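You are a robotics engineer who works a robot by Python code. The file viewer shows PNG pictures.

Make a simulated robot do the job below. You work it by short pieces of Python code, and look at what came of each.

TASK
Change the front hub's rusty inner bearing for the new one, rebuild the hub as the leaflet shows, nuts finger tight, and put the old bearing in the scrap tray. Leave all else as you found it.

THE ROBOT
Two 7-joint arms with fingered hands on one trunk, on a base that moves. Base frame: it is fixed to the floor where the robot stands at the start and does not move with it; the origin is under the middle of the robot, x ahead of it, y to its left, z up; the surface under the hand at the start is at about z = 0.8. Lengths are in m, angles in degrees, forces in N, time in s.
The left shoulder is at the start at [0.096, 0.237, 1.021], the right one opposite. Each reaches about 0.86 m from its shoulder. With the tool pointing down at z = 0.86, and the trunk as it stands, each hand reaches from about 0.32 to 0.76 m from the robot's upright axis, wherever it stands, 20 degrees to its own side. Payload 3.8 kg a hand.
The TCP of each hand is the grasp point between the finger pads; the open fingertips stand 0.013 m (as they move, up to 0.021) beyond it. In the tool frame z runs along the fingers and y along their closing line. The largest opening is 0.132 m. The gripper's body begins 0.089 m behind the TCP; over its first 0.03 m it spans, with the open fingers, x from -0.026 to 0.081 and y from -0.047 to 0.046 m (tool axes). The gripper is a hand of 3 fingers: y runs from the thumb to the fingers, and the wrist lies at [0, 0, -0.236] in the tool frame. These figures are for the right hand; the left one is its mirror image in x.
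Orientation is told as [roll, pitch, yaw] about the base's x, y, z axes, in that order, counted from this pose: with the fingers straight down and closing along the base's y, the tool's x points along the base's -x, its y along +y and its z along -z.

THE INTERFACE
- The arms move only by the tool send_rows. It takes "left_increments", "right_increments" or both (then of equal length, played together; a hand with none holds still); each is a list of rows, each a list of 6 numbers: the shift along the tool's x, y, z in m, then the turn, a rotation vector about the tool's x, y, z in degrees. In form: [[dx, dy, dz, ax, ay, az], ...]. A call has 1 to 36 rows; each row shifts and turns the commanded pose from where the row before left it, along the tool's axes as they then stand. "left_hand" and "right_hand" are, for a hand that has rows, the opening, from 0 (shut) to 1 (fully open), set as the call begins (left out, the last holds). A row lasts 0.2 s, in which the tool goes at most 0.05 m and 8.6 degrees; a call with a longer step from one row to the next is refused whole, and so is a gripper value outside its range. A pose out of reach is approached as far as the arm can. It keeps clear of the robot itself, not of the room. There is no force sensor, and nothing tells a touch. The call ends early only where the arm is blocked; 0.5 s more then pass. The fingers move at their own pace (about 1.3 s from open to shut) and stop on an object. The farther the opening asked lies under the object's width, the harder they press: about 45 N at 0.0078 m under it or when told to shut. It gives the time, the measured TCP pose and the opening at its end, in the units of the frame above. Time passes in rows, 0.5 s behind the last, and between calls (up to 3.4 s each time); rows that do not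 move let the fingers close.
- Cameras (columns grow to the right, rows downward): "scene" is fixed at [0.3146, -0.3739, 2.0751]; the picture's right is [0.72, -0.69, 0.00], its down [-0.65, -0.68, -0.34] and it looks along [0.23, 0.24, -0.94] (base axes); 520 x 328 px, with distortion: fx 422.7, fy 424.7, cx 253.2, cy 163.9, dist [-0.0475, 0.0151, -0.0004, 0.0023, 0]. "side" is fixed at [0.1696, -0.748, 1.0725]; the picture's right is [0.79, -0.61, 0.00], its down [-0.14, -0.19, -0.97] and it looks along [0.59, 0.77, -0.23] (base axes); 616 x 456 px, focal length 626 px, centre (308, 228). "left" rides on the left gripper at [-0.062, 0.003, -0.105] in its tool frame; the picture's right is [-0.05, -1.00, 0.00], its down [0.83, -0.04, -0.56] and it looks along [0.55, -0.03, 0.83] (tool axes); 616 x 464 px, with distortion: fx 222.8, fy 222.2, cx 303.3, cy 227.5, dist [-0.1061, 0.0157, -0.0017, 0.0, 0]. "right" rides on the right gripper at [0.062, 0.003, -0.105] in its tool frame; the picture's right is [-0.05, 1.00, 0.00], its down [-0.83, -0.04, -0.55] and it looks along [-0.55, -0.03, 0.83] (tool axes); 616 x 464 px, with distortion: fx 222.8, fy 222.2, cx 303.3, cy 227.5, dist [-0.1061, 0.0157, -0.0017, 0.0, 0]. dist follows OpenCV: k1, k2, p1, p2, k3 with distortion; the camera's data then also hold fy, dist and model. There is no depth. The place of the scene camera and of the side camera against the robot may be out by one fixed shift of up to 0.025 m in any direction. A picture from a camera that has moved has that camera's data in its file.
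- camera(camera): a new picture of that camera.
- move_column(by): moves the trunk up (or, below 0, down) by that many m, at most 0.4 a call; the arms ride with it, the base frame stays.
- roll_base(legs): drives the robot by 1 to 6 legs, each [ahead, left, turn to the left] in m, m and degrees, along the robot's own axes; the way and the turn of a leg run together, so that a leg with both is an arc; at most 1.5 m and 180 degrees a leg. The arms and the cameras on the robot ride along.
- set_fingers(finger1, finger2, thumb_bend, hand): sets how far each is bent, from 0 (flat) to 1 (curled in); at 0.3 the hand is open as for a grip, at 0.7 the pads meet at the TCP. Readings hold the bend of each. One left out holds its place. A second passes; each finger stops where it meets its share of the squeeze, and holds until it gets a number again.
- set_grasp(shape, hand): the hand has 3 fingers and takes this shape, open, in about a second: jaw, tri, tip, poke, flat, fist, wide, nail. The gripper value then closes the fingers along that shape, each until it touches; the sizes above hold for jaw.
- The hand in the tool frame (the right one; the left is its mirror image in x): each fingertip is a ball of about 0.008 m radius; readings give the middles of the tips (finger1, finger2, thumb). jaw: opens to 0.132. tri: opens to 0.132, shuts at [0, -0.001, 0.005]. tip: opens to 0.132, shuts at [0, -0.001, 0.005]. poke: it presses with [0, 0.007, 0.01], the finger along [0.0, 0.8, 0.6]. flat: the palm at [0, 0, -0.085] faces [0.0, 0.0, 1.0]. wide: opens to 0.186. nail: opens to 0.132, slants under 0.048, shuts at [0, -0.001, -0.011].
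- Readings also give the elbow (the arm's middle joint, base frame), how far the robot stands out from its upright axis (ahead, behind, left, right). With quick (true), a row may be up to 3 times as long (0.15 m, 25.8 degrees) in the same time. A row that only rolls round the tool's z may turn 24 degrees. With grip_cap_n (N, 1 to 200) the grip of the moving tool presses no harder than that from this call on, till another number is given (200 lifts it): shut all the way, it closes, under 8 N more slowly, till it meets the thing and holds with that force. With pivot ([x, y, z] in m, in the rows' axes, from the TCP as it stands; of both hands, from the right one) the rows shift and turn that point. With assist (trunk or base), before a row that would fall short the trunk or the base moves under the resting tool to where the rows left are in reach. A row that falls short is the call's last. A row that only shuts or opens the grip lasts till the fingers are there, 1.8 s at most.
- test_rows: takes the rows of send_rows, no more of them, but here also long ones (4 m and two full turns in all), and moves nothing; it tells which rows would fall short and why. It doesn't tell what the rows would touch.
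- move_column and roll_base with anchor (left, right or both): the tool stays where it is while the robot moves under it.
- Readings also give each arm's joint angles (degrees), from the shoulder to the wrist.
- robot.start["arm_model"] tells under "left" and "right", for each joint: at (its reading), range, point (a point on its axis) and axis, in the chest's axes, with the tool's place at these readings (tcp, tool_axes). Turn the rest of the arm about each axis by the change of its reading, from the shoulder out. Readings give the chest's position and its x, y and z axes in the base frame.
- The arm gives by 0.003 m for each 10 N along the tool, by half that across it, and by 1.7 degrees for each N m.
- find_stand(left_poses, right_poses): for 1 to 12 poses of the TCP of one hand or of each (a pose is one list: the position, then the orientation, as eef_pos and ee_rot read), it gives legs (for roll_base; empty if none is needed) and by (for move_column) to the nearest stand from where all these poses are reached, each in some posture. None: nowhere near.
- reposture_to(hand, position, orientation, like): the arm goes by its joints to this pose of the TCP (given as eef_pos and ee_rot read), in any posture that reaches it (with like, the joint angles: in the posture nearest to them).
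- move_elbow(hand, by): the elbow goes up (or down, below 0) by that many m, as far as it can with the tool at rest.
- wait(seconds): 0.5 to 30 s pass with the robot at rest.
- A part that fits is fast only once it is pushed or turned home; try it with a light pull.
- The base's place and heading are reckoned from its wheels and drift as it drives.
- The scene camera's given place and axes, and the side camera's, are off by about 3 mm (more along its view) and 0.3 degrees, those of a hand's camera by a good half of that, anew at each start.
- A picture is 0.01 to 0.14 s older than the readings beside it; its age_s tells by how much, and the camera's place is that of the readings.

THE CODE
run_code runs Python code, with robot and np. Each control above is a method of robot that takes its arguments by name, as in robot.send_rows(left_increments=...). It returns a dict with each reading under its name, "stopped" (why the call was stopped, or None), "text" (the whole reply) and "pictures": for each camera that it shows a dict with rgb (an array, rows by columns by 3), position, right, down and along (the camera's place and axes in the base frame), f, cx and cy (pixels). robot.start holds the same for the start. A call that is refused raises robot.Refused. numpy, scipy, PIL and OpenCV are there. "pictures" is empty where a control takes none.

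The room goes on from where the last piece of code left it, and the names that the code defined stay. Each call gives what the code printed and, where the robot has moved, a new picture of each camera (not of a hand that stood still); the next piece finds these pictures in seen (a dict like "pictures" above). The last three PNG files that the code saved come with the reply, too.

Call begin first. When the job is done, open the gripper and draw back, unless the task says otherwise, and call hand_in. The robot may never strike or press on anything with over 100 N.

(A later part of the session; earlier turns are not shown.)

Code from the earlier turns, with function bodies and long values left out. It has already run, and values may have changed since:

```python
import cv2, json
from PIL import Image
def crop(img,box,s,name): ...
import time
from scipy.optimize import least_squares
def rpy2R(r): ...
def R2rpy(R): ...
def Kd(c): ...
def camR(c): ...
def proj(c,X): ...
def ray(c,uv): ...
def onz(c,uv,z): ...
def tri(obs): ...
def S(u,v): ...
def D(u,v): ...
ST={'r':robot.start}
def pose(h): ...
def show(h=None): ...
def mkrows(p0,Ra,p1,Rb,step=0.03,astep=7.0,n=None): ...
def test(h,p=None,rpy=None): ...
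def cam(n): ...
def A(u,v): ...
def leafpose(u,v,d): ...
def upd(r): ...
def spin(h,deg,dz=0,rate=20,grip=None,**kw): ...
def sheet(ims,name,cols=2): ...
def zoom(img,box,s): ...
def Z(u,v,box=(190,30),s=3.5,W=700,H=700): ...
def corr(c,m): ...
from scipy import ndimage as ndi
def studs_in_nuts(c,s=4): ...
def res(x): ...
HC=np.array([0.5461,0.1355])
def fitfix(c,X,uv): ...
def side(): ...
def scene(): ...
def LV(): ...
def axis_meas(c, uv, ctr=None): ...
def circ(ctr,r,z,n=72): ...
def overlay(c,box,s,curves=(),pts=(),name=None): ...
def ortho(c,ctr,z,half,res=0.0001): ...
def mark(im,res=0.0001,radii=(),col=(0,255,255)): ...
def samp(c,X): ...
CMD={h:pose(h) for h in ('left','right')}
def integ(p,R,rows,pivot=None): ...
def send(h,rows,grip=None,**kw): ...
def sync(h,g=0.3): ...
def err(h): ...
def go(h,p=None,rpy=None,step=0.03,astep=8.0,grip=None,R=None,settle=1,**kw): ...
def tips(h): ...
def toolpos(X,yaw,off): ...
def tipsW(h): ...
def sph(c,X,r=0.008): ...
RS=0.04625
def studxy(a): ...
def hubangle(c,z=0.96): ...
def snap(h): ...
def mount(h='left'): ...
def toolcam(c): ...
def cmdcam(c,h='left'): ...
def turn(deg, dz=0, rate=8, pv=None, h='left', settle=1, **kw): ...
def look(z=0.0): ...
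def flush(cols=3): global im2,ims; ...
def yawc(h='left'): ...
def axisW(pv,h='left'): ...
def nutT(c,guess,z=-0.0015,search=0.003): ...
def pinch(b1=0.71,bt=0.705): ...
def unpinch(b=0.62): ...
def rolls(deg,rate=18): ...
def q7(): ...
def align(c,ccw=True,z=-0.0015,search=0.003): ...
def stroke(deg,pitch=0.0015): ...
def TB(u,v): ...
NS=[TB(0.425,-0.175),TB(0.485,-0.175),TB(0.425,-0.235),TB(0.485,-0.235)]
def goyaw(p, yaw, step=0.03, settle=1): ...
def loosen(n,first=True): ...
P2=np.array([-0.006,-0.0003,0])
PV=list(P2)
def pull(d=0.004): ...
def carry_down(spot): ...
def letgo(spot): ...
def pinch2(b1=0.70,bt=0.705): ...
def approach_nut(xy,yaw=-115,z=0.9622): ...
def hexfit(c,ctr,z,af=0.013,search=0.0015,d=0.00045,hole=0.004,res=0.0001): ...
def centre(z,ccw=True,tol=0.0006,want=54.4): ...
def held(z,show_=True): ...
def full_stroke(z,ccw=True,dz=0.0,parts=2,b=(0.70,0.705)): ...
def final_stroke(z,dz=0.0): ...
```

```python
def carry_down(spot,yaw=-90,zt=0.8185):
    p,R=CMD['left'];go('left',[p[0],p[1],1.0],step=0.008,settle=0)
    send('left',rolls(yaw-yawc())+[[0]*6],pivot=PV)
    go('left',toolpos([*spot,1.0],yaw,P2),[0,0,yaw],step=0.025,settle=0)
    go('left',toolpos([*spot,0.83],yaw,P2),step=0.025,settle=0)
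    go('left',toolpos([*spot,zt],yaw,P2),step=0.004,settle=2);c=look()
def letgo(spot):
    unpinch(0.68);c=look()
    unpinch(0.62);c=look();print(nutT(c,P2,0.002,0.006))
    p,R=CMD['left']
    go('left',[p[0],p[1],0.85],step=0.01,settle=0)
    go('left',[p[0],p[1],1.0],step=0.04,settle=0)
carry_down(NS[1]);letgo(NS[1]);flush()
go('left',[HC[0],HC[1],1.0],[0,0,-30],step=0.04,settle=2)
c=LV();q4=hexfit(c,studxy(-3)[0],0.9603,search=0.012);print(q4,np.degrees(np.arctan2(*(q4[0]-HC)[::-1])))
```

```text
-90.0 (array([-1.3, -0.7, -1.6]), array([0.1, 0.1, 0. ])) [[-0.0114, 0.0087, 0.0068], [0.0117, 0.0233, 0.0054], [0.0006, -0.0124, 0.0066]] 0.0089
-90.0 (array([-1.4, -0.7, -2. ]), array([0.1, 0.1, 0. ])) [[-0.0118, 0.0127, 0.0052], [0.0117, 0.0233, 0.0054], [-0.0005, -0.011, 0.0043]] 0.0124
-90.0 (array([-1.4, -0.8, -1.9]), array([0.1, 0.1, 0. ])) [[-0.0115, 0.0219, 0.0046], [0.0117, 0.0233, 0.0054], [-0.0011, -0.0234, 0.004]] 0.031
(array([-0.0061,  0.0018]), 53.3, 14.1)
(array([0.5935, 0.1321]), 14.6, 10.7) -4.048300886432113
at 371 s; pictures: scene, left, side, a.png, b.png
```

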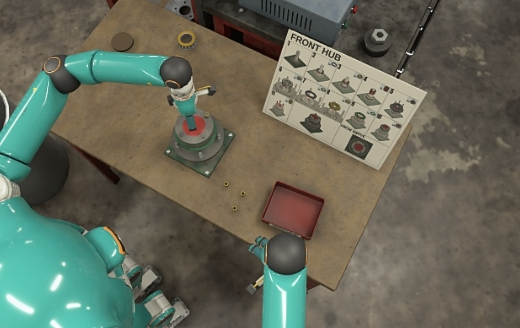

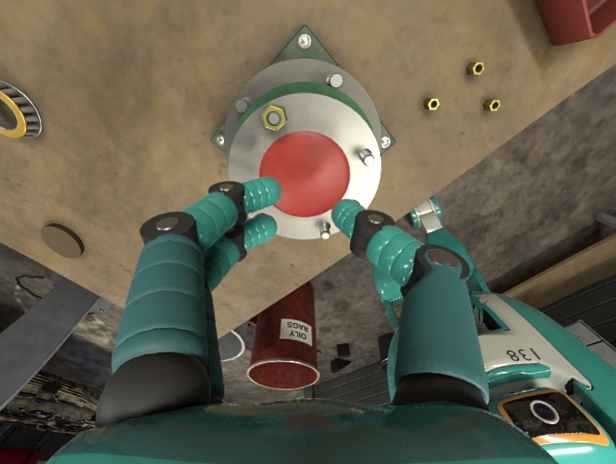

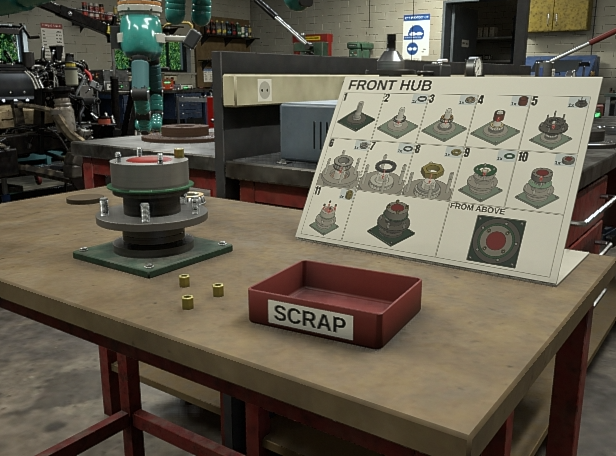

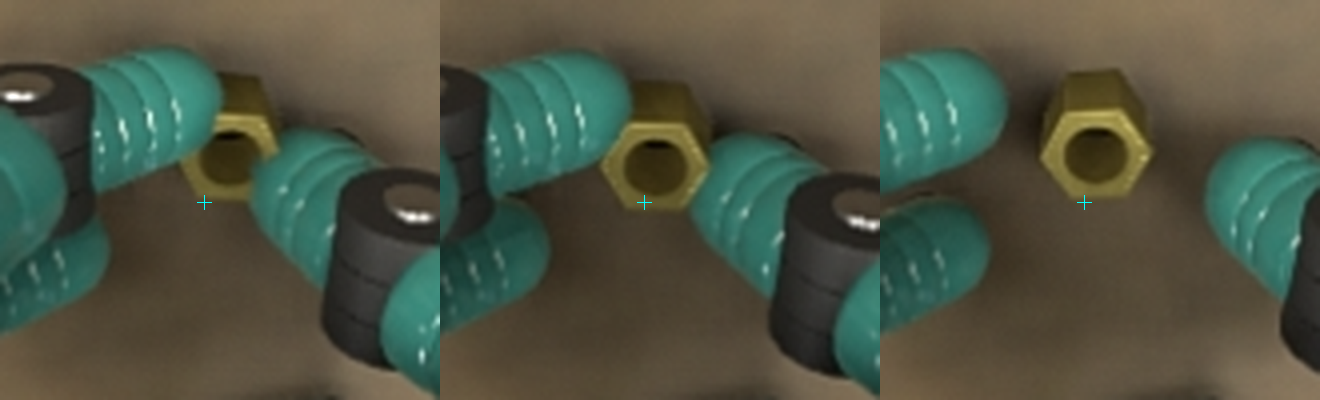

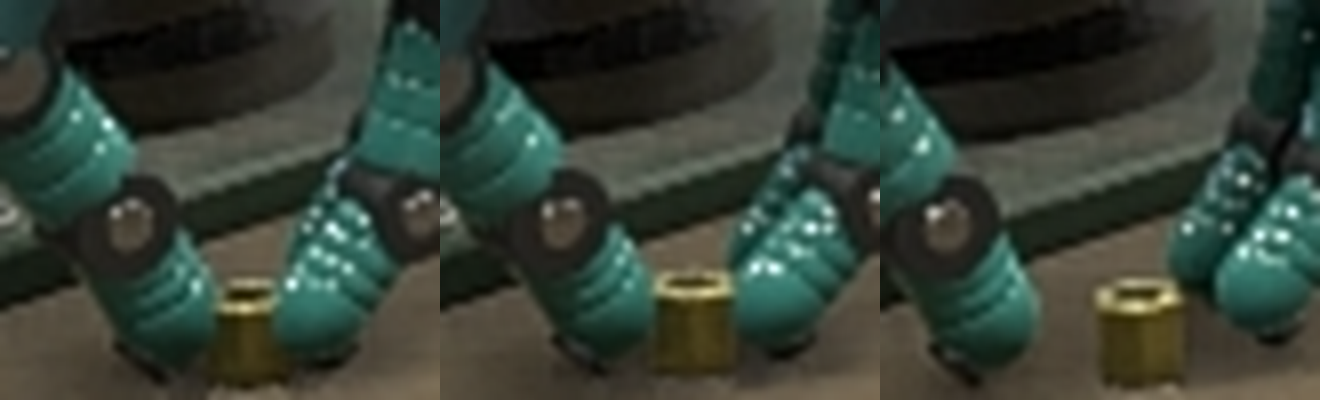

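```python
def nutstate(z,show_=True):
    # hex angle against the hub's radius, read with open fingers
    c=look() if show_ else LV();q,a,s_=nutT(c,P2,z,0.006)
    X=axisW([q[0],q[1],z]);ha=np.degrees(np.arctan2(X[1]-HC[1],X[0]-HC[0]))
    aw=(180+yawc()-a)%60
    print('  state: hub',round(ha,1),'hex',round(aw,1),'rel',round((aw-ha)%60,1),'score',s_);return (aw-ha)%60
approach_nut(q4[0]-[0.001,0],z=0.9615)
if centre(-0.0008):
    nutstate(-0.0008);pinch2()
    if held(-0.0008):
        send('left',rolls(36,18)+[[0]*6],pivot=PV);held(-0.0008);unpinch();nutstate(-0.0008)
flush(2)
```

```text
centre [-1.1  0.9] 49.5 11.5 5
  centre [-0.2 -0.1] 55.0 11.8 -1
-110.1 (array([ 0.5, -1. ,  1.4]), array([-0.,  0., -0.])) [[-0.0115, 0.0219, 0.0046], [0.0117, 0.0233, 0.0054], [-0.0011, -0.0234, 0.004]] 0.0306
  state: hub -6.1 hex 15.4 rel 21.5 score 11.9
-110.1 (array([ 0.3, -0.7,  1.9]), array([-0. , -0.1, -0. ])) [[-0.0117, 0.0101, 0.007], [0.0117, 0.0233, 0.0054], [0.0002, -0.0136, 0.0051]] 0.0105
  held [-1.  -0.4] 54.7 10.0 spacing 0.0237 True
-74.1 (array([-2.4, -1.2,  0.2]), array([ 0.1, -0.1, -0.1])) [[-0.012, 0.0135, 0.0053], [0.0117, 0.0233, 0.0054], [0.0, -0.0078, 0.0035]] 0.0097
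  held [-0.6  3. ] 5.2 9.7 spacing 0.0213 False
-74.1 (array([-0.2, -1.6, -0.4]), array([ 0.1, -0.4,  0. ])) [[-0.0124, 0.0223, 0.0053], [0.0117, 0.0233, 0.0054], [0.0004, -0.022, 0.0038]] 0.0304
  state: hub -6.2 hex 42.7 rel 48.9 score 11.1
at 380 s; pictures: scene, left, side, a.png, b.png
```

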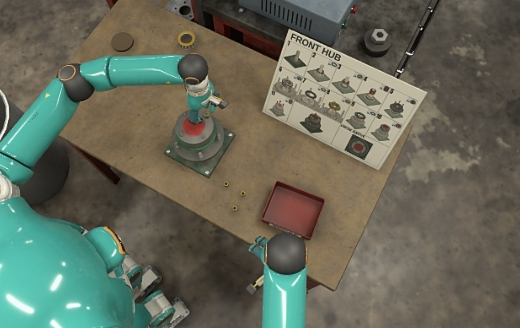

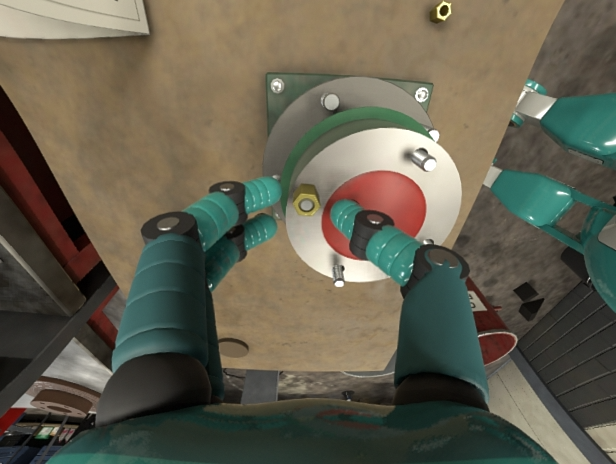

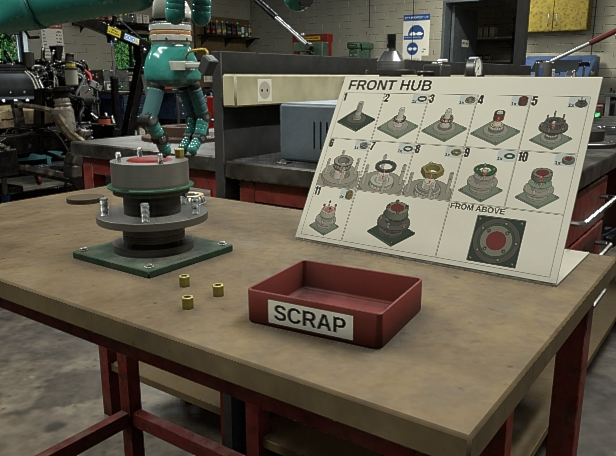

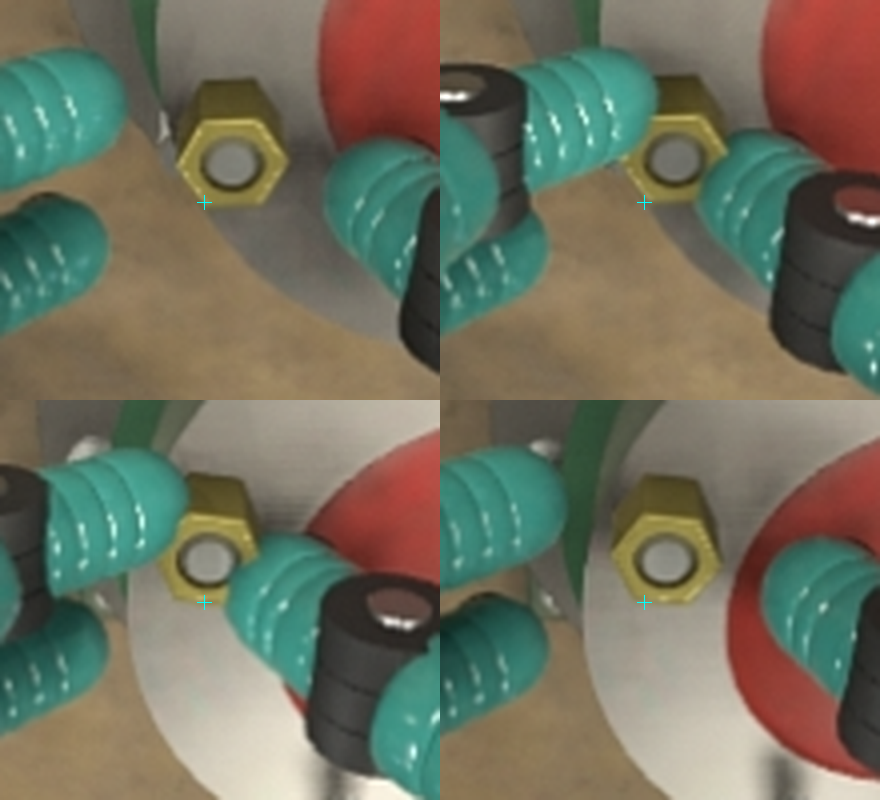

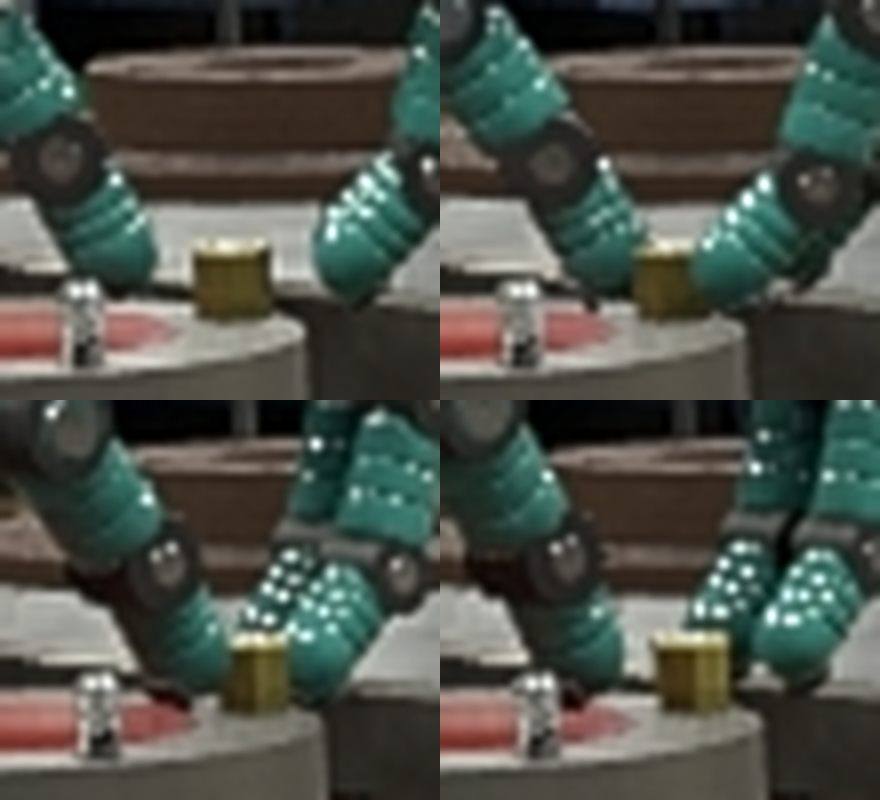

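```python
send('left',rolls(120)+[[0]*6],pivot=PV)
def centre_here(z,tol=0.0006,want=54.4):
    for it in range(4):
        c=LV();q,a,s_=nutT(c,P2,z,0.006)
        if s_<8.5: print('weak detection',q,a,s_);look();return False
        d=(want-a+30)%60-30;e=q-P2[:2];print('  centre',(e*1000).round(1),a,s_,round(d))
        if np.abs(e).max()<tol and abs(d)<4: return True
        send('left',[[e[0],e[1],0,0,0,0]]+(rolls(d) if abs(d)>2 else [])+[[0]*6],pivot=PV)
        if np.abs(e).max()<2.5*tol and abs(d)<4: return True
    return True
if centre_here(-0.0008):
    nutstate(-0.0008,False);pinch2()
    if held(-0.0008):
        for d in (-24,-24,-30):
            send('left',rolls(d,12)+[[0]*6],pivot=PV);print(d)
            if not held(-0.0008): break
        unpinch();nutstate(-0.0008)
flush(3)
```

```text
centre [-2.   0.4] 3.8 14.5 -9
  centre [0.5 0.2] 54.1 13.9 0
  state: hub -3.9 hex 41.8 rel 45.7 score 14.0
36.5 (array([ 0.8, -1.7,  0.4]), array([-0. , -0.1, -0. ])) [[-0.0123, 0.0081, 0.0049], [0.012, 0.0245, 0.0057], [-0.0003, -0.0083, 0.0002]] 0.0052
  held [-0.3  0.5] 48.0 8.4 spacing 0.0164 True
-24
12.5 (array([ 1.2, -0.4,  1.2]), array([ 0.1,  0. , -0. ])) [[-0.0124, 0.0087, 0.0053], [0.012, 0.0245, 0.0057], [-0.0002, -0.0139, 0.0037]] 0.0106
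  held [ 1.1 -0. ] 54.0 13.2 spacing 0.0226 True
-24
-11.5 (array([-0.5, -2.2, -1.1]), array([-0.1,  0.1,  0. ])) [[-0.0123, 0.0079, 0.005], [0.0123, 0.0243, 0.0052], [0.0004, -0.01, 0.0044]] 0.0067
  held [1.6 1. ] 30.9 11.4 spacing 0.0179 True
-30
-41.5 (array([ 0.2, -2.7,  0.2]), array([-0.1, -0.2, -0.2])) [[-0.0123, 0.0079, 0.005], [0.0123, 0.0243, 0.0052], [0.0002, -0.0104, 0.0051]] 0.0066
  held [2.6 1.4] 25.5 9.8 spacing 0.0183 True
-41.5 (array([ 0.5, -0.6,  2.4]), array([-0.1, -0. , -0.2])) [[-0.0127, 0.0212, 0.0048], [0.0123, 0.0243, 0.0052], [0.0004, -0.0217, 0.0045]] 0.0285
  state: hub -1.5 hex 25.8 rel 27.3 score 13.1
at 391 s; pictures: scene, left, side, a.png, b.png
```

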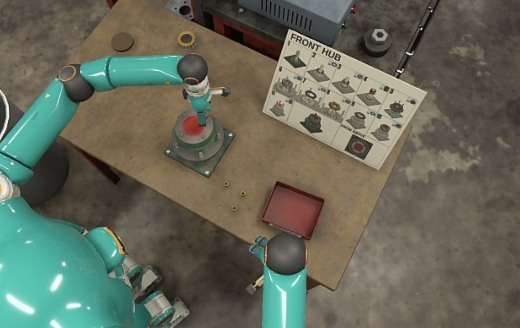

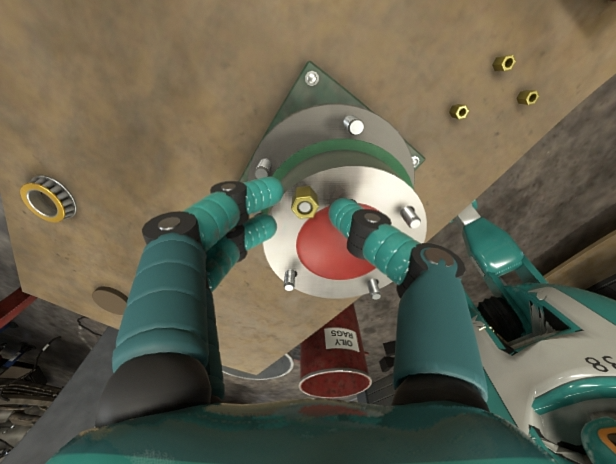

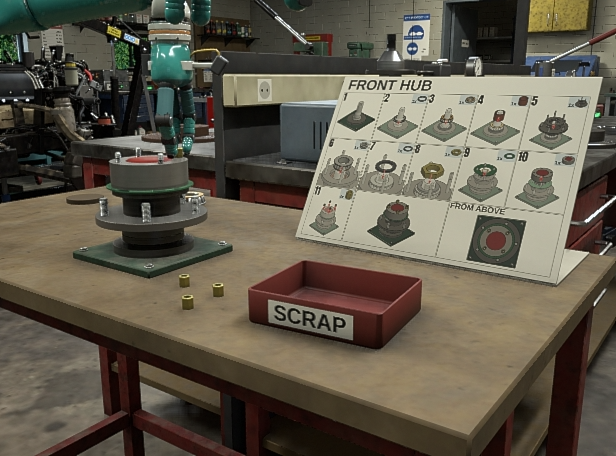

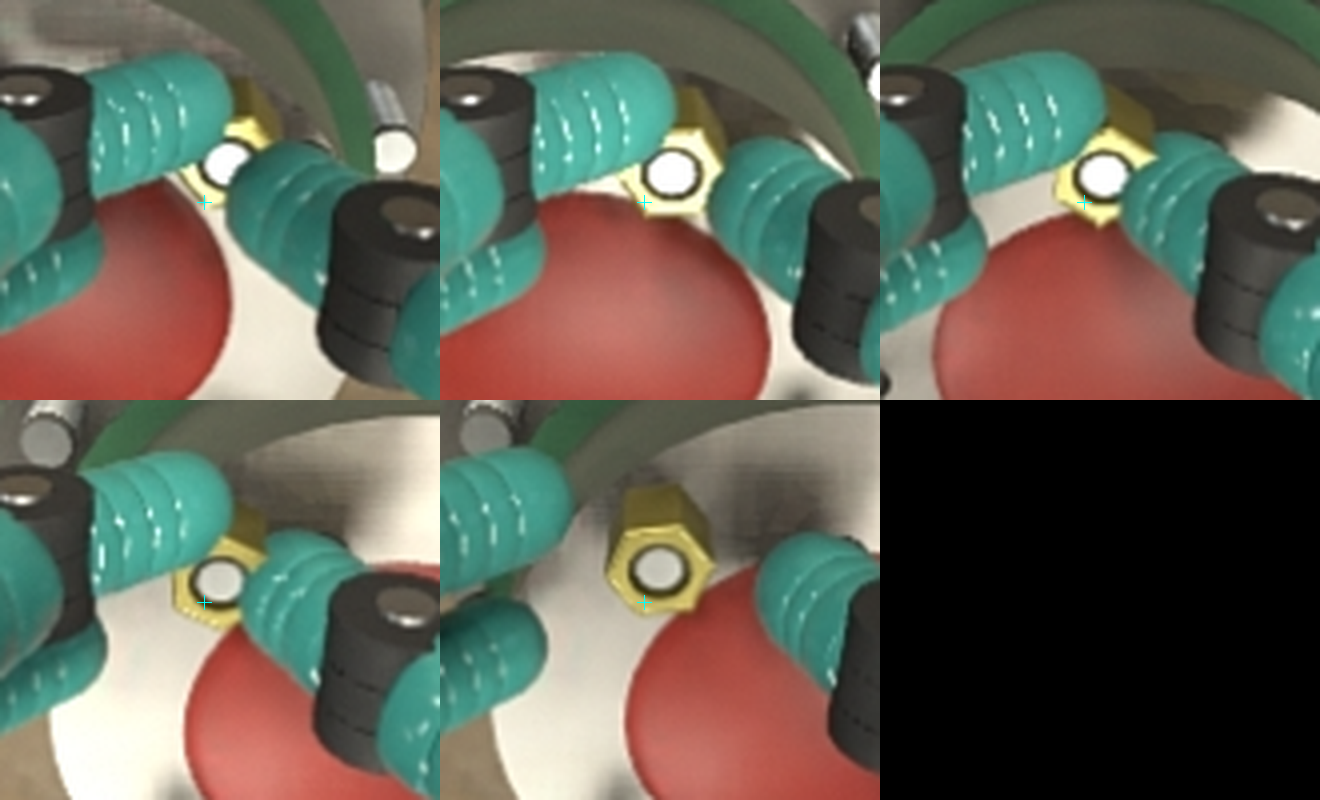

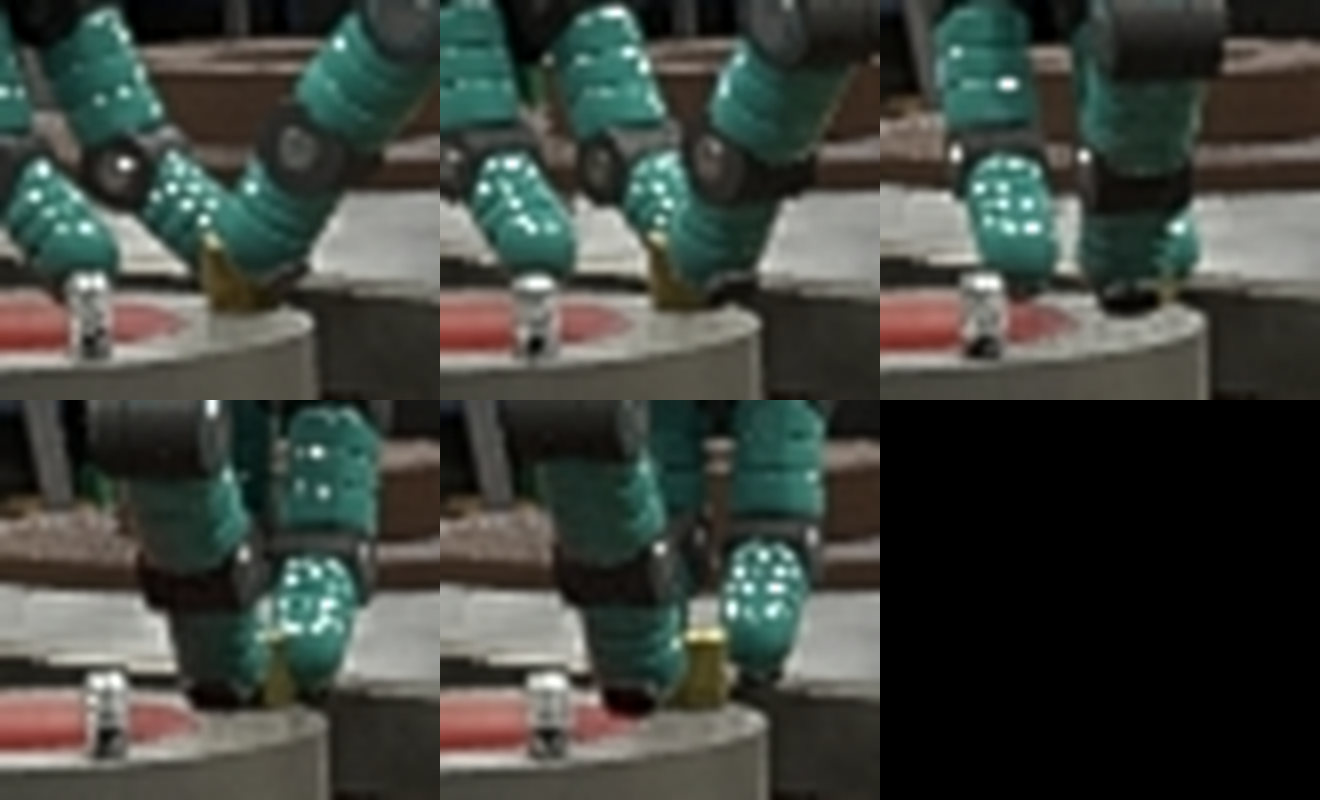

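```python
t0=time.time()
a=full_stroke(-0.0008);b=full_stroke(-0.0015,dz=0.001);print(a,b,time.time()-t0)
flush()
```

```text
centre [ 0.9 -1.1] 54.9 12.2 0
  held [0.2 0. ] 56.5 8.6 spacing 0.0156 True
  held [-3.7 -0. ] 14.0 13.3 spacing 0.0179 False
turned 153
  centre [1.  0.7] 38.9 12.0 16
  centre [-0.6  0. ] 55.6 11.8 -1
  held [-1.3  0.6] 56.1 9.9 spacing 0.0218 True
  held [-1.7  1. ] 56.6 11.7 spacing 0.022 True
-150.6 (array([-0.2, -0.8,  2.4]), array([ 0.2, -0.1,  0.2])) [[-0.012, 0.0097, 0.0073], [0.0122, 0.0252, 0.0051], [-0.0005, -0.0125, 0.0061]] 0.0099
  held [-1.2 -0.7] 0.8 9.9 spacing 0.0222 True
turned 291
153.0 291.3 71.71553039550781
at 410 s; pictures: scene, left, side, a.png, b.png
```

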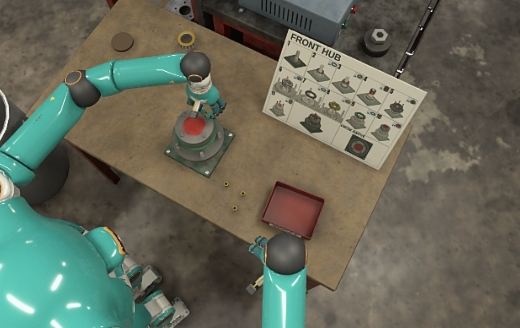

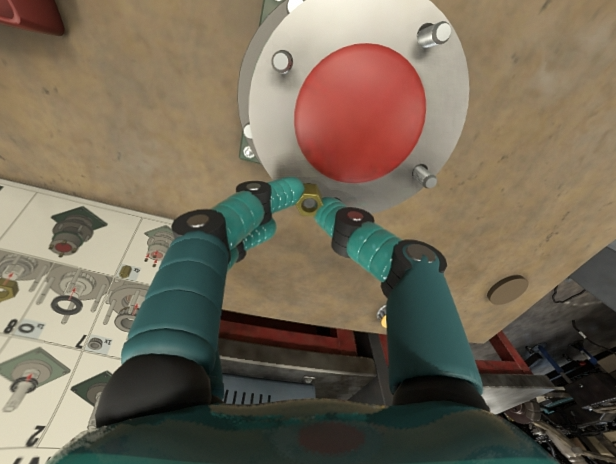

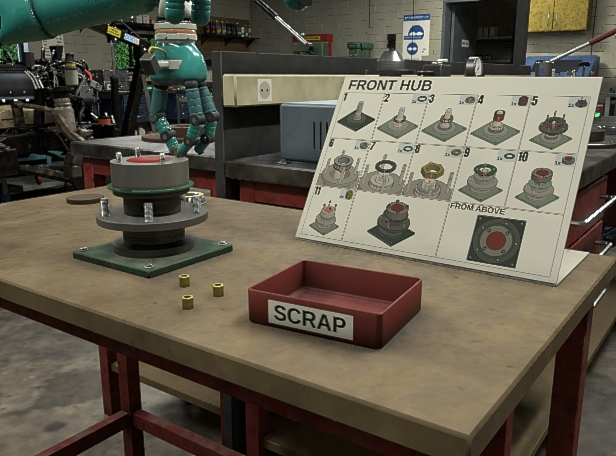

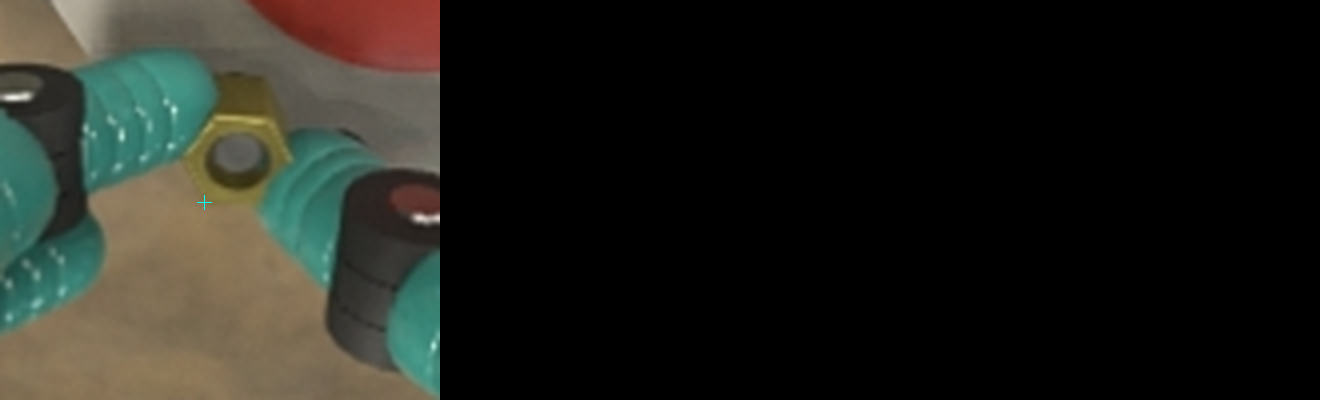

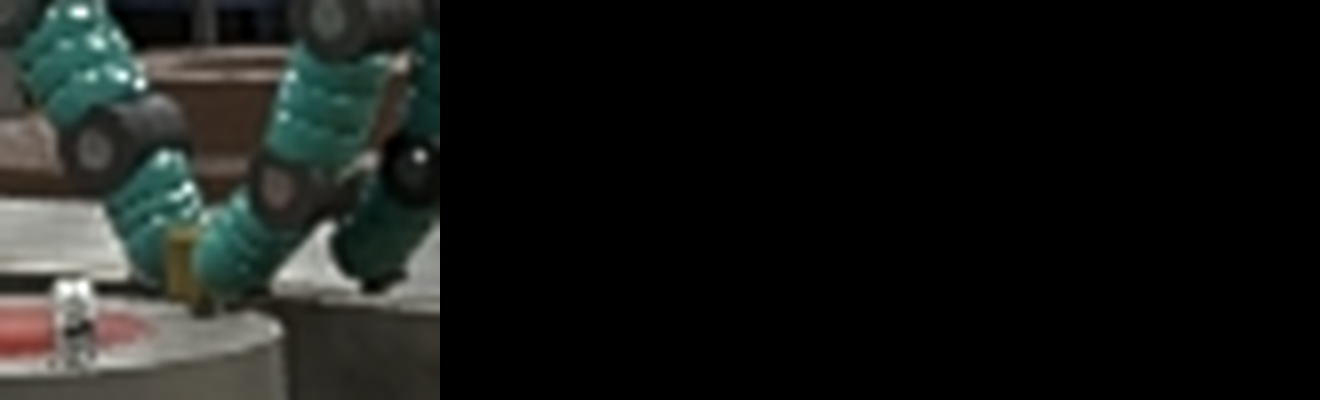

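```python
def final_stroke(z,dz=0.0):
    unpinch();send('left',rolls(-(q7()+140))+[[0,0,-dz,0,0,0],[0]*6],pivot=PV)
    if not centre(z): return 0
    pinch2()
    if not held(z,True): return 0
    D_=165-q7()-64
    send('left',rolls(D_/2)+[[0,0,-0.0007,0,0,0]]+rolls(D_/2)+[[0]*6],pivot=PV)
    if not held(z,True): return 0
    send('left',[[0,0,-0.0007,0,0,-8]]*8+[[0]*6],pivot=PV);held(z,True)
final_stroke(-0.002,dz=0.0003);print(CMD['left'][0])
flush()
```

```text
centre [ 0.3 -0.5] 56.4 12.2 -2
-94.5 (array([-0.9,  0.1,  0.5]), array([ 0.1, -0. , -0.3])) [[-0.0125, 0.0104, 0.0064], [0.0122, 0.0252, 0.0051], [-0.0002, -0.0119, 0.0044]] 0.0098
  held [-0.   0.2] 56.7 10.8 spacing 0.0223 True
145.4 (array([-0.1, -1.1,  0.1]), array([ 0.1,  0.2, -0.4])) [[-0.0125, 0.0104, 0.0064], [0.0122, 0.0252, 0.0051], [-0.0001, -0.0097, 0.0037]] 0.0097
  held [-0.1  0.7] 57.6 14.4 spacing 0.0201 True
-150.6 (array([ 0.2, -2.2, -0.3]), array([ 0. , -0.1, -0.3])) [[-0.0117, 0.0117, 0.0061], [0.0122, 0.0252, 0.0051], [-0.0001, -0.0097, 0.0037]] 0.0096
  held [-0.3  1.4] 59.7 11.2 spacing 0.0214 True
[0.5991 0.1372 0.9691]
at 423 s; pictures: scene, left, side, a.png, b.png
```

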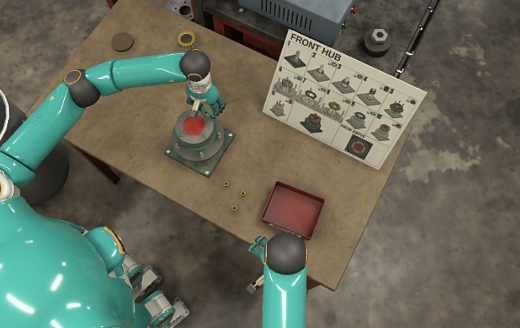

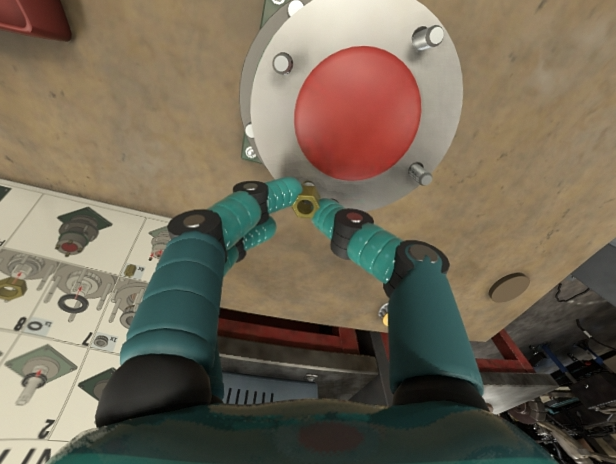

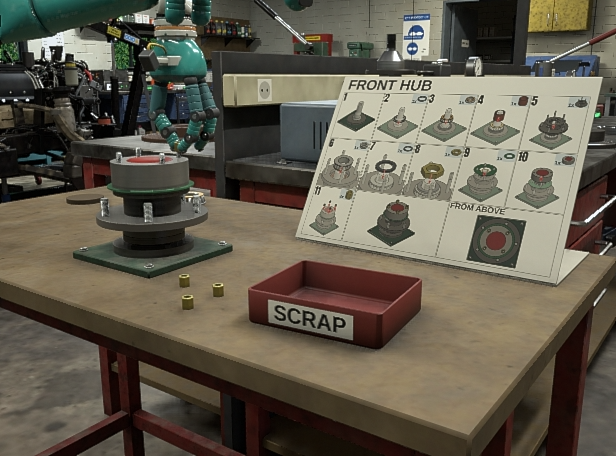

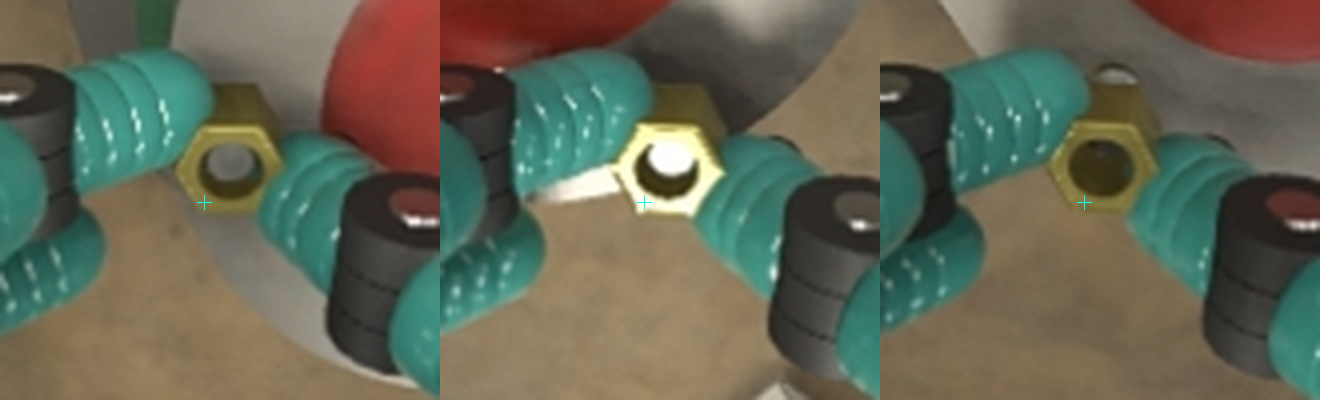

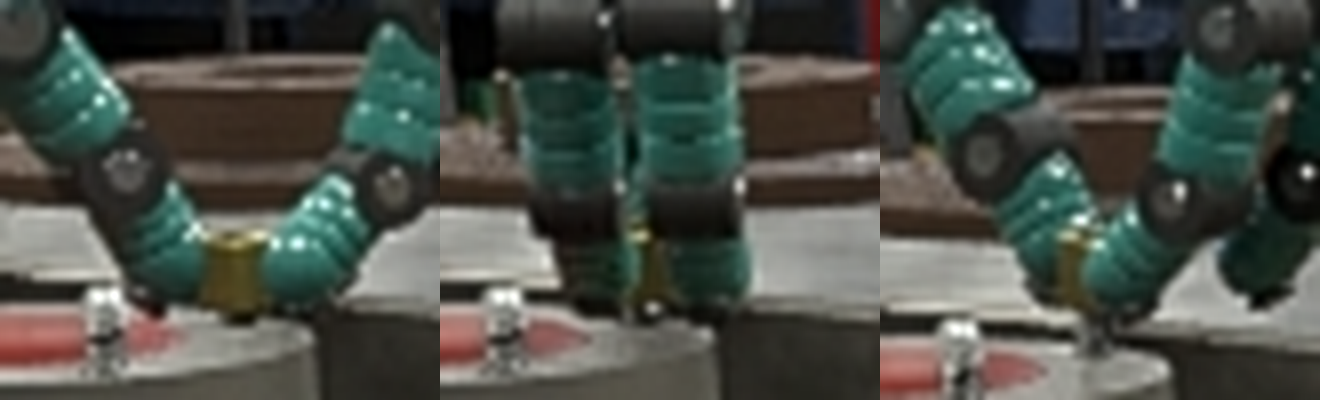

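```python
send('left',[[0,0,-0.0015,0,0,0]]*6+[[0]*6],pivot=PV)
if held(-0.002,True):
    carry_down(NS[0],yaw=-120,zt=0.818);letgo(NS[0])
flush(2)
```

```text
-150.6 (array([-1.7, -1.6,  0.5]), array([ 0. , -0.1, -0.4])) [[-0.0121, 0.0097, 0.0061], [0.0122, 0.0252, 0.0051], [-0.0001, -0.0121, 0.0026]] 0.0098
  held [-0.1  0.3] 57.5 9.1 spacing 0.0218 True
-120.0 (array([-1.9,  1. , -0.6]), array([ 0.1, -0.1, -0.1])) [[-0.0121, 0.0097, 0.0061], [0.0122, 0.0252, 0.0051], [-0.0001, -0.0121, 0.0026]] 0.0094
-120.0 (array([-1.8,  1.1, -0.4]), array([ 0.1, -0.1, -0.1])) [[-0.0119, 0.0119, 0.006], [0.0122, 0.0252, 0.0051], [-0.0001, -0.0132, 0.0042]] 0.0125
-120.0 (array([-1.8,  1.1, -0.4]), array([ 0.1, -0.1, -0.1])) [[-0.0123, 0.0212, 0.0045], [0.0122, 0.0252, 0.0051], [-0.0003, -0.0238, 0.0033]] 0.0303
(array([-0.0057, -0.0022]), 49.1, 14.0)
at 441 s; pictures: scene, left, side, a.png, b.png
```

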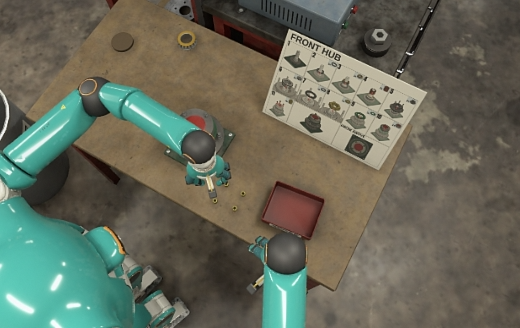

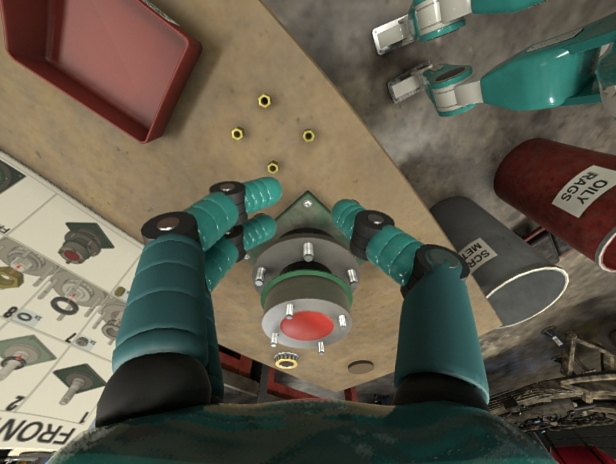

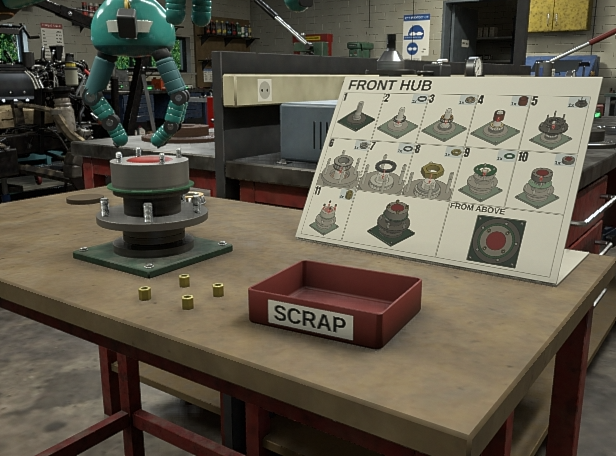

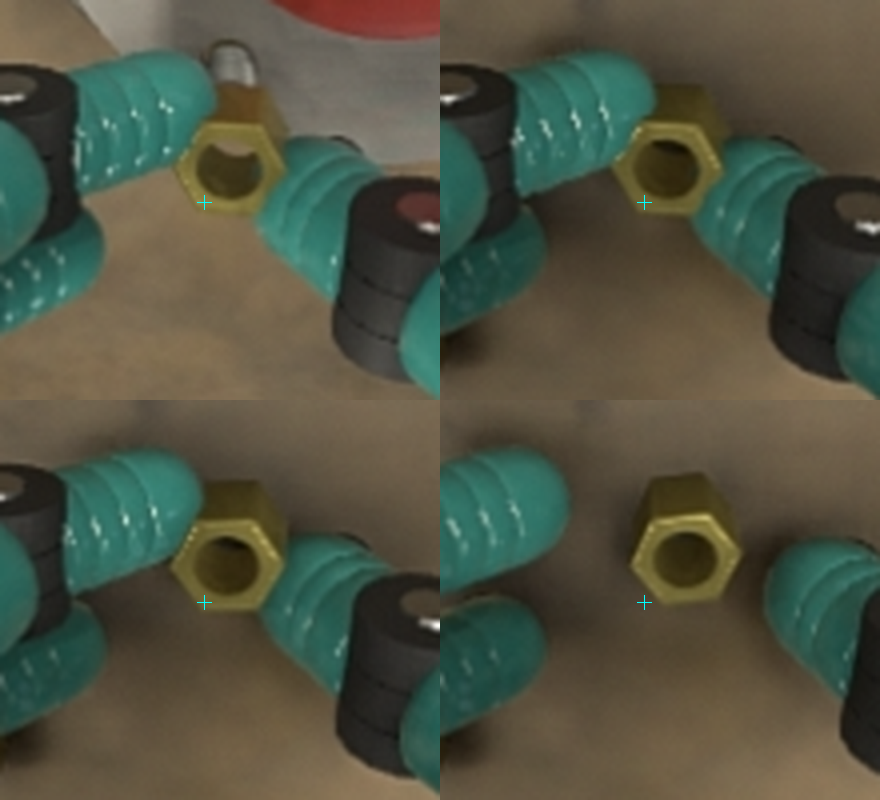

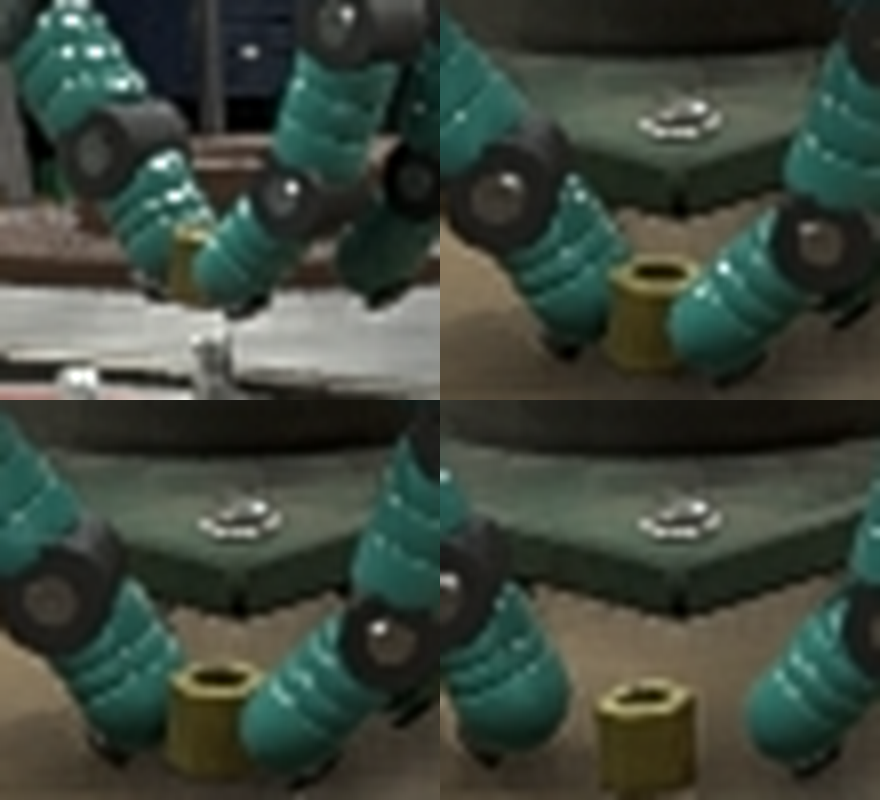

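```python
upd(robot.set_grasp(shape='jaw',hand='left'))
goyaw([HC[0],HC[1],1.0],45,settle=1);send('left',[[0]*6]*2,grip=1);show('left')
def tealmask(c):
    im=c['rgb'].astype(int);r,g,b=im[...,0],im[...,1],im[...,2]
    m=(g>r+12)&(b>r+10)&(b>0.75*g)
    return ndi.binary_dilation(ndi.binary_opening(m,iterations=1),iterations=3)
def edgepts(c,ctr,z,r,w=0.003,n=120,pol=0,arc=None,mask=True,thr=0.04):
    a=np.radians(np.linspace(0,360,n,endpoint=False) if arc is None else np.linspace(arc[0],arc[1],n));rr=np.arange(-w,w+1e-9,0.0001)+r
    X=np.stack([ctr[0]+np.cos(a)[:,None]*rr,ctr[1]+np.sin(a)[:,None]*rr,np.full((n,len(rr)),z)],-1)
    uv=proj(c,X.reshape(-1,3)).reshape(n,-1,2).astype(np.float32)
    im=np.log(cv2.remap(c['rgb'].astype(np.float32),uv[...,0],uv[...,1],cv2.INTER_CUBIC).clip(0,255)+25)
    g=ndi.gaussian_filter1d(im,3,axis=1,order=1,mode='nearest')*10
    m=np.linalg.norm(g,axis=-1) if pol==0 else pol*g.sum(-1)/1.7
    k=m.argmax(1);ok=(m.max(1)>thr)&(k>1)&(k<len(rr)-2)
    if mask: ok&=cv2.remap(tealmask(c).astype(np.uint8),uv[...,0],uv[...,1],cv2.INTER_NEAREST,borderValue=1).max(1)==0
    return uv[np.arange(n),k][ok].astype(float)
def circfit(c,ctr,z,r,free='r',w=0.003,it=2,**kw):
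    x=np.array([ctr[0],ctr[1],z,r],float)
    for i in range(it):
        uv=edgepts(c,x[:2],x[2],x[3],w if i==0 else min(w,0.0015),**kw)
        if len(uv)<8: return None
        v=ray(c,uv);p=np.array(c['position']);idx=[0,1]+([2] if 'z' in free else [])+([3] if 'r' in free else [])
        def f(y):
            t=x.copy();t[idx]=y;X=p+v*((t[2]-p[2])/v[:,2])[:,None];return (np.linalg.norm(X[:,:2]-t[:2],axis=1)-t[3])*1000
        s=least_squares(f,x[idx],loss='cauchy',f_scale=0.2,x_scale=1e-3);x[idx]=s.x
    return x,int((abs(s.fun)<0.35).sum())
c=LV();cc=cmdcam(c)
for nm,k in (('read',c),('cmd',cc)):
    print(nm,circfit(k,HC,0.946,0.057),circfit(k,HC,0.946,0.031))
    for xy in studxy(-2): print('  ',circfit(k,xy,0.96,0.003,w=0.0025,n=30,pol=-1,free=''))
Image.fromarray(mark(ortho(cc,HC,0.946,0.07,0.00014),0.00014,(RS,0.057))).save('a.png')
```

```text
left [0.5445, 0.1354, 1.0003] [0.3, 0.0, 44.7] w 0.132 jaw bend [0.3, 0.3, 0.3] q [102.8, 50.3, -67.2, 82.6, -85.3, 97.5, 10.0] elb [0.3542, 0.3626, 1.1949]
read (array([0.5467, 0.134 , 0.946 , 0.0567]), 116) (array([0.5468, 0.1342, 0.946 , 0.0334]), 120)
   (array([0.594 , 0.1332, 0.96  , 0.003 ]), 30)
   (array([0.5493, 0.1812, 0.96  , 0.003 ]), 30)
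   (array([0.5014, 0.1366, 0.96  , 0.003 ]), 20)
   (array([0.5461, 0.0885, 0.96  , 0.003 ]), 22)
cmd (array([0.5471, 0.1341, 0.946 , 0.0565]), 116) (array([0.5472, 0.1344, 0.946 , 0.0333]), 120)
   (array([0.5942, 0.1337, 0.96  , 0.003 ]), 30)
   (array([0.5494, 0.1812, 0.96  , 0.003 ]), 30)
   (array([0.5019, 0.1367, 0.96  , 0.003 ]), 21)
   (array([0.5466, 0.0888, 0.96  , 0.003 ]), 22)
at 446 s; pictures: scene, left, side, a.png
```

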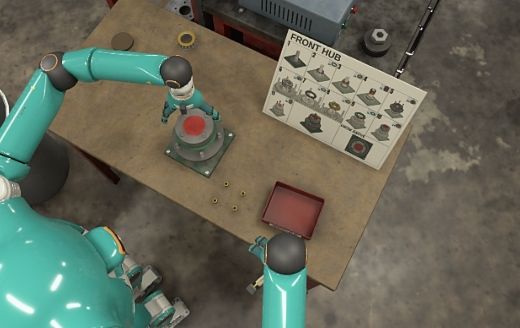

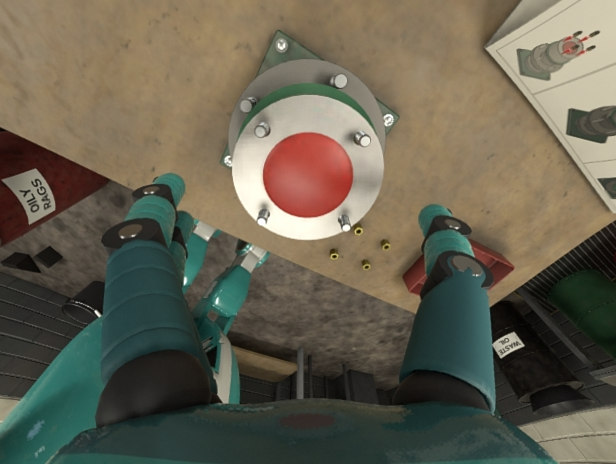

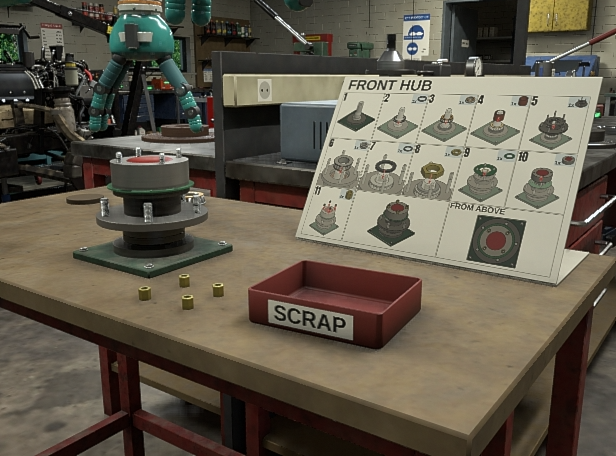

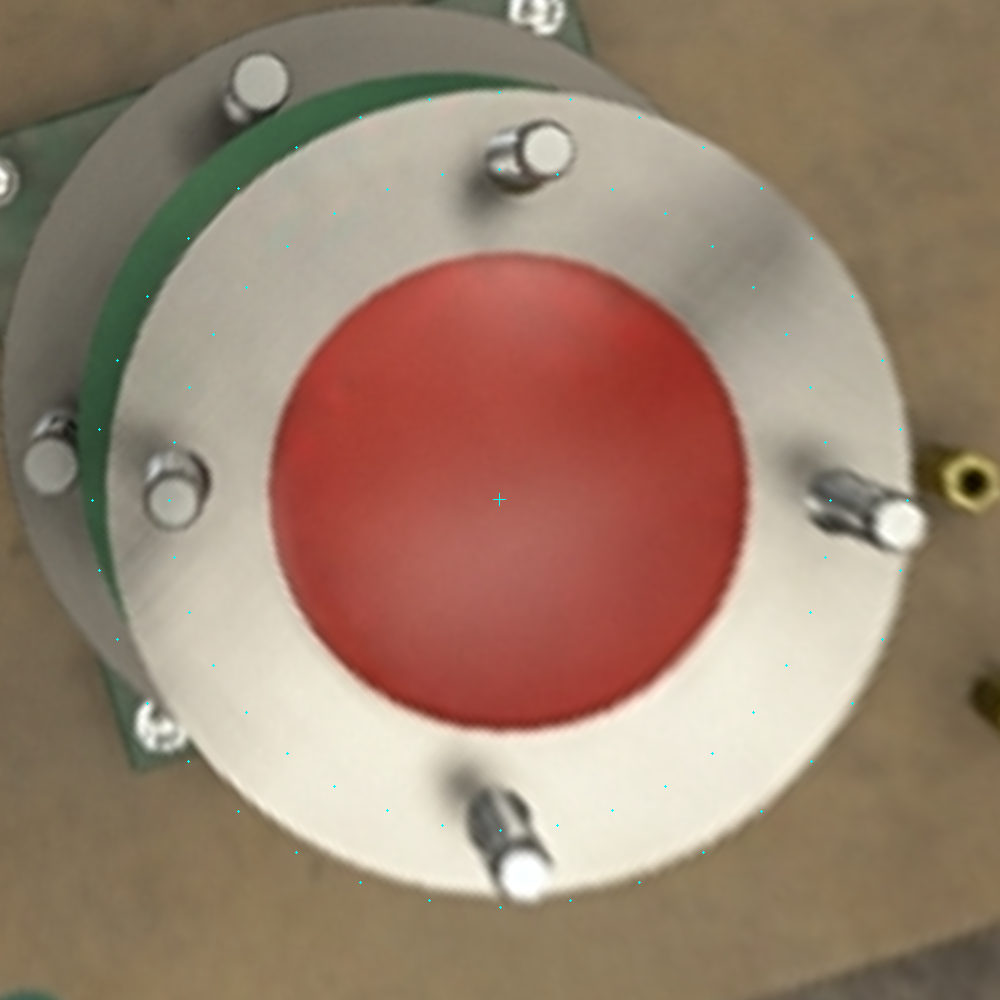

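```python
go('left',[0.5471,0.1341,0.96],step=0.015,settle=0)
go('left',[0.5471,0.1341,0.931],step=0.008,settle=2)
c=LV();tc=toolcam(c);print(circfit(tc,[0,0],-0.015,0.0566,free='z'),circfit(tc,[0,0],-0.015,0.0334,free='z'))
def view(c,box=(150,80,470,340),s=3): return zoom(c['rgb'],box,s)
def sview(X=None,w=70,h=60,s=6):
    sdv=side();X=CMD['left'][0] if X is None else X;q=proj(sdv,X)[0].astype(int);return zoom(sdv['rgb'],(q[0]-w,q[1]-h,q[0]+w,q[1]+h),s)
i1=sview(s=5)
send('left',[[0]*6]*4,grip=0.7,grip_cap_n=25);print(err('left'),tips('left').tolist(),ST['r']['left_grip_width'])
c=LV();tc=toolcam(c);print(circfit(tc,[0,0],-0.015,0.0566,free='z'),circfit(tc,[0,0],-0.015,0.0334,free='z'))
send('left',[[0,0,-0.002,0,0,0]]*3+[[0]*6]);print(err('left'),tips('left').tolist(),ST['r']['left_grip_width'])
c=LV();tc=toolcam(c);print(circfit(tc,[0,0],-0.015,0.0566,free='z'),circfit(tc,[0,0],-0.015,0.0334,free='z'))
sheet([i1,sview(s=5)],'a.png')
```

```text
(array([-0.    ,  0.0007, -0.0156,  0.0566]), 98) (array([-0.0006,  0.0008, -0.0163,  0.0334]), 120)
(array([ 0. , -1.6, -1.5]), array([ 0.3,  0.3, -0.2])) [[-0.0116, 0.0595, 0.007], [0.012, 0.0606, 0.0051], [0.0002, -0.0609, 0.0051]] 0.1055
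(array([ 0.0002,  0.0006, -0.0155,  0.0566]), 91) (array([-0.0004,  0.0006, -0.0161,  0.0334]), 120)
(array([-0.8, -0.6, -0.6]), array([ 0.2,  0.2, -0.3])) [[-0.0116, 0.0595, 0.007], [0.012, 0.0606, 0.0051], [0.0002, -0.0609, 0.0051]] 0.1056
(array([ 0.0002,  0.0005, -0.0153,  0.0566]), 93) (array([-0.0004,  0.0006, -0.0159,  0.0334]), 120)
at 451 s; pictures: scene, left, side, a.png
```

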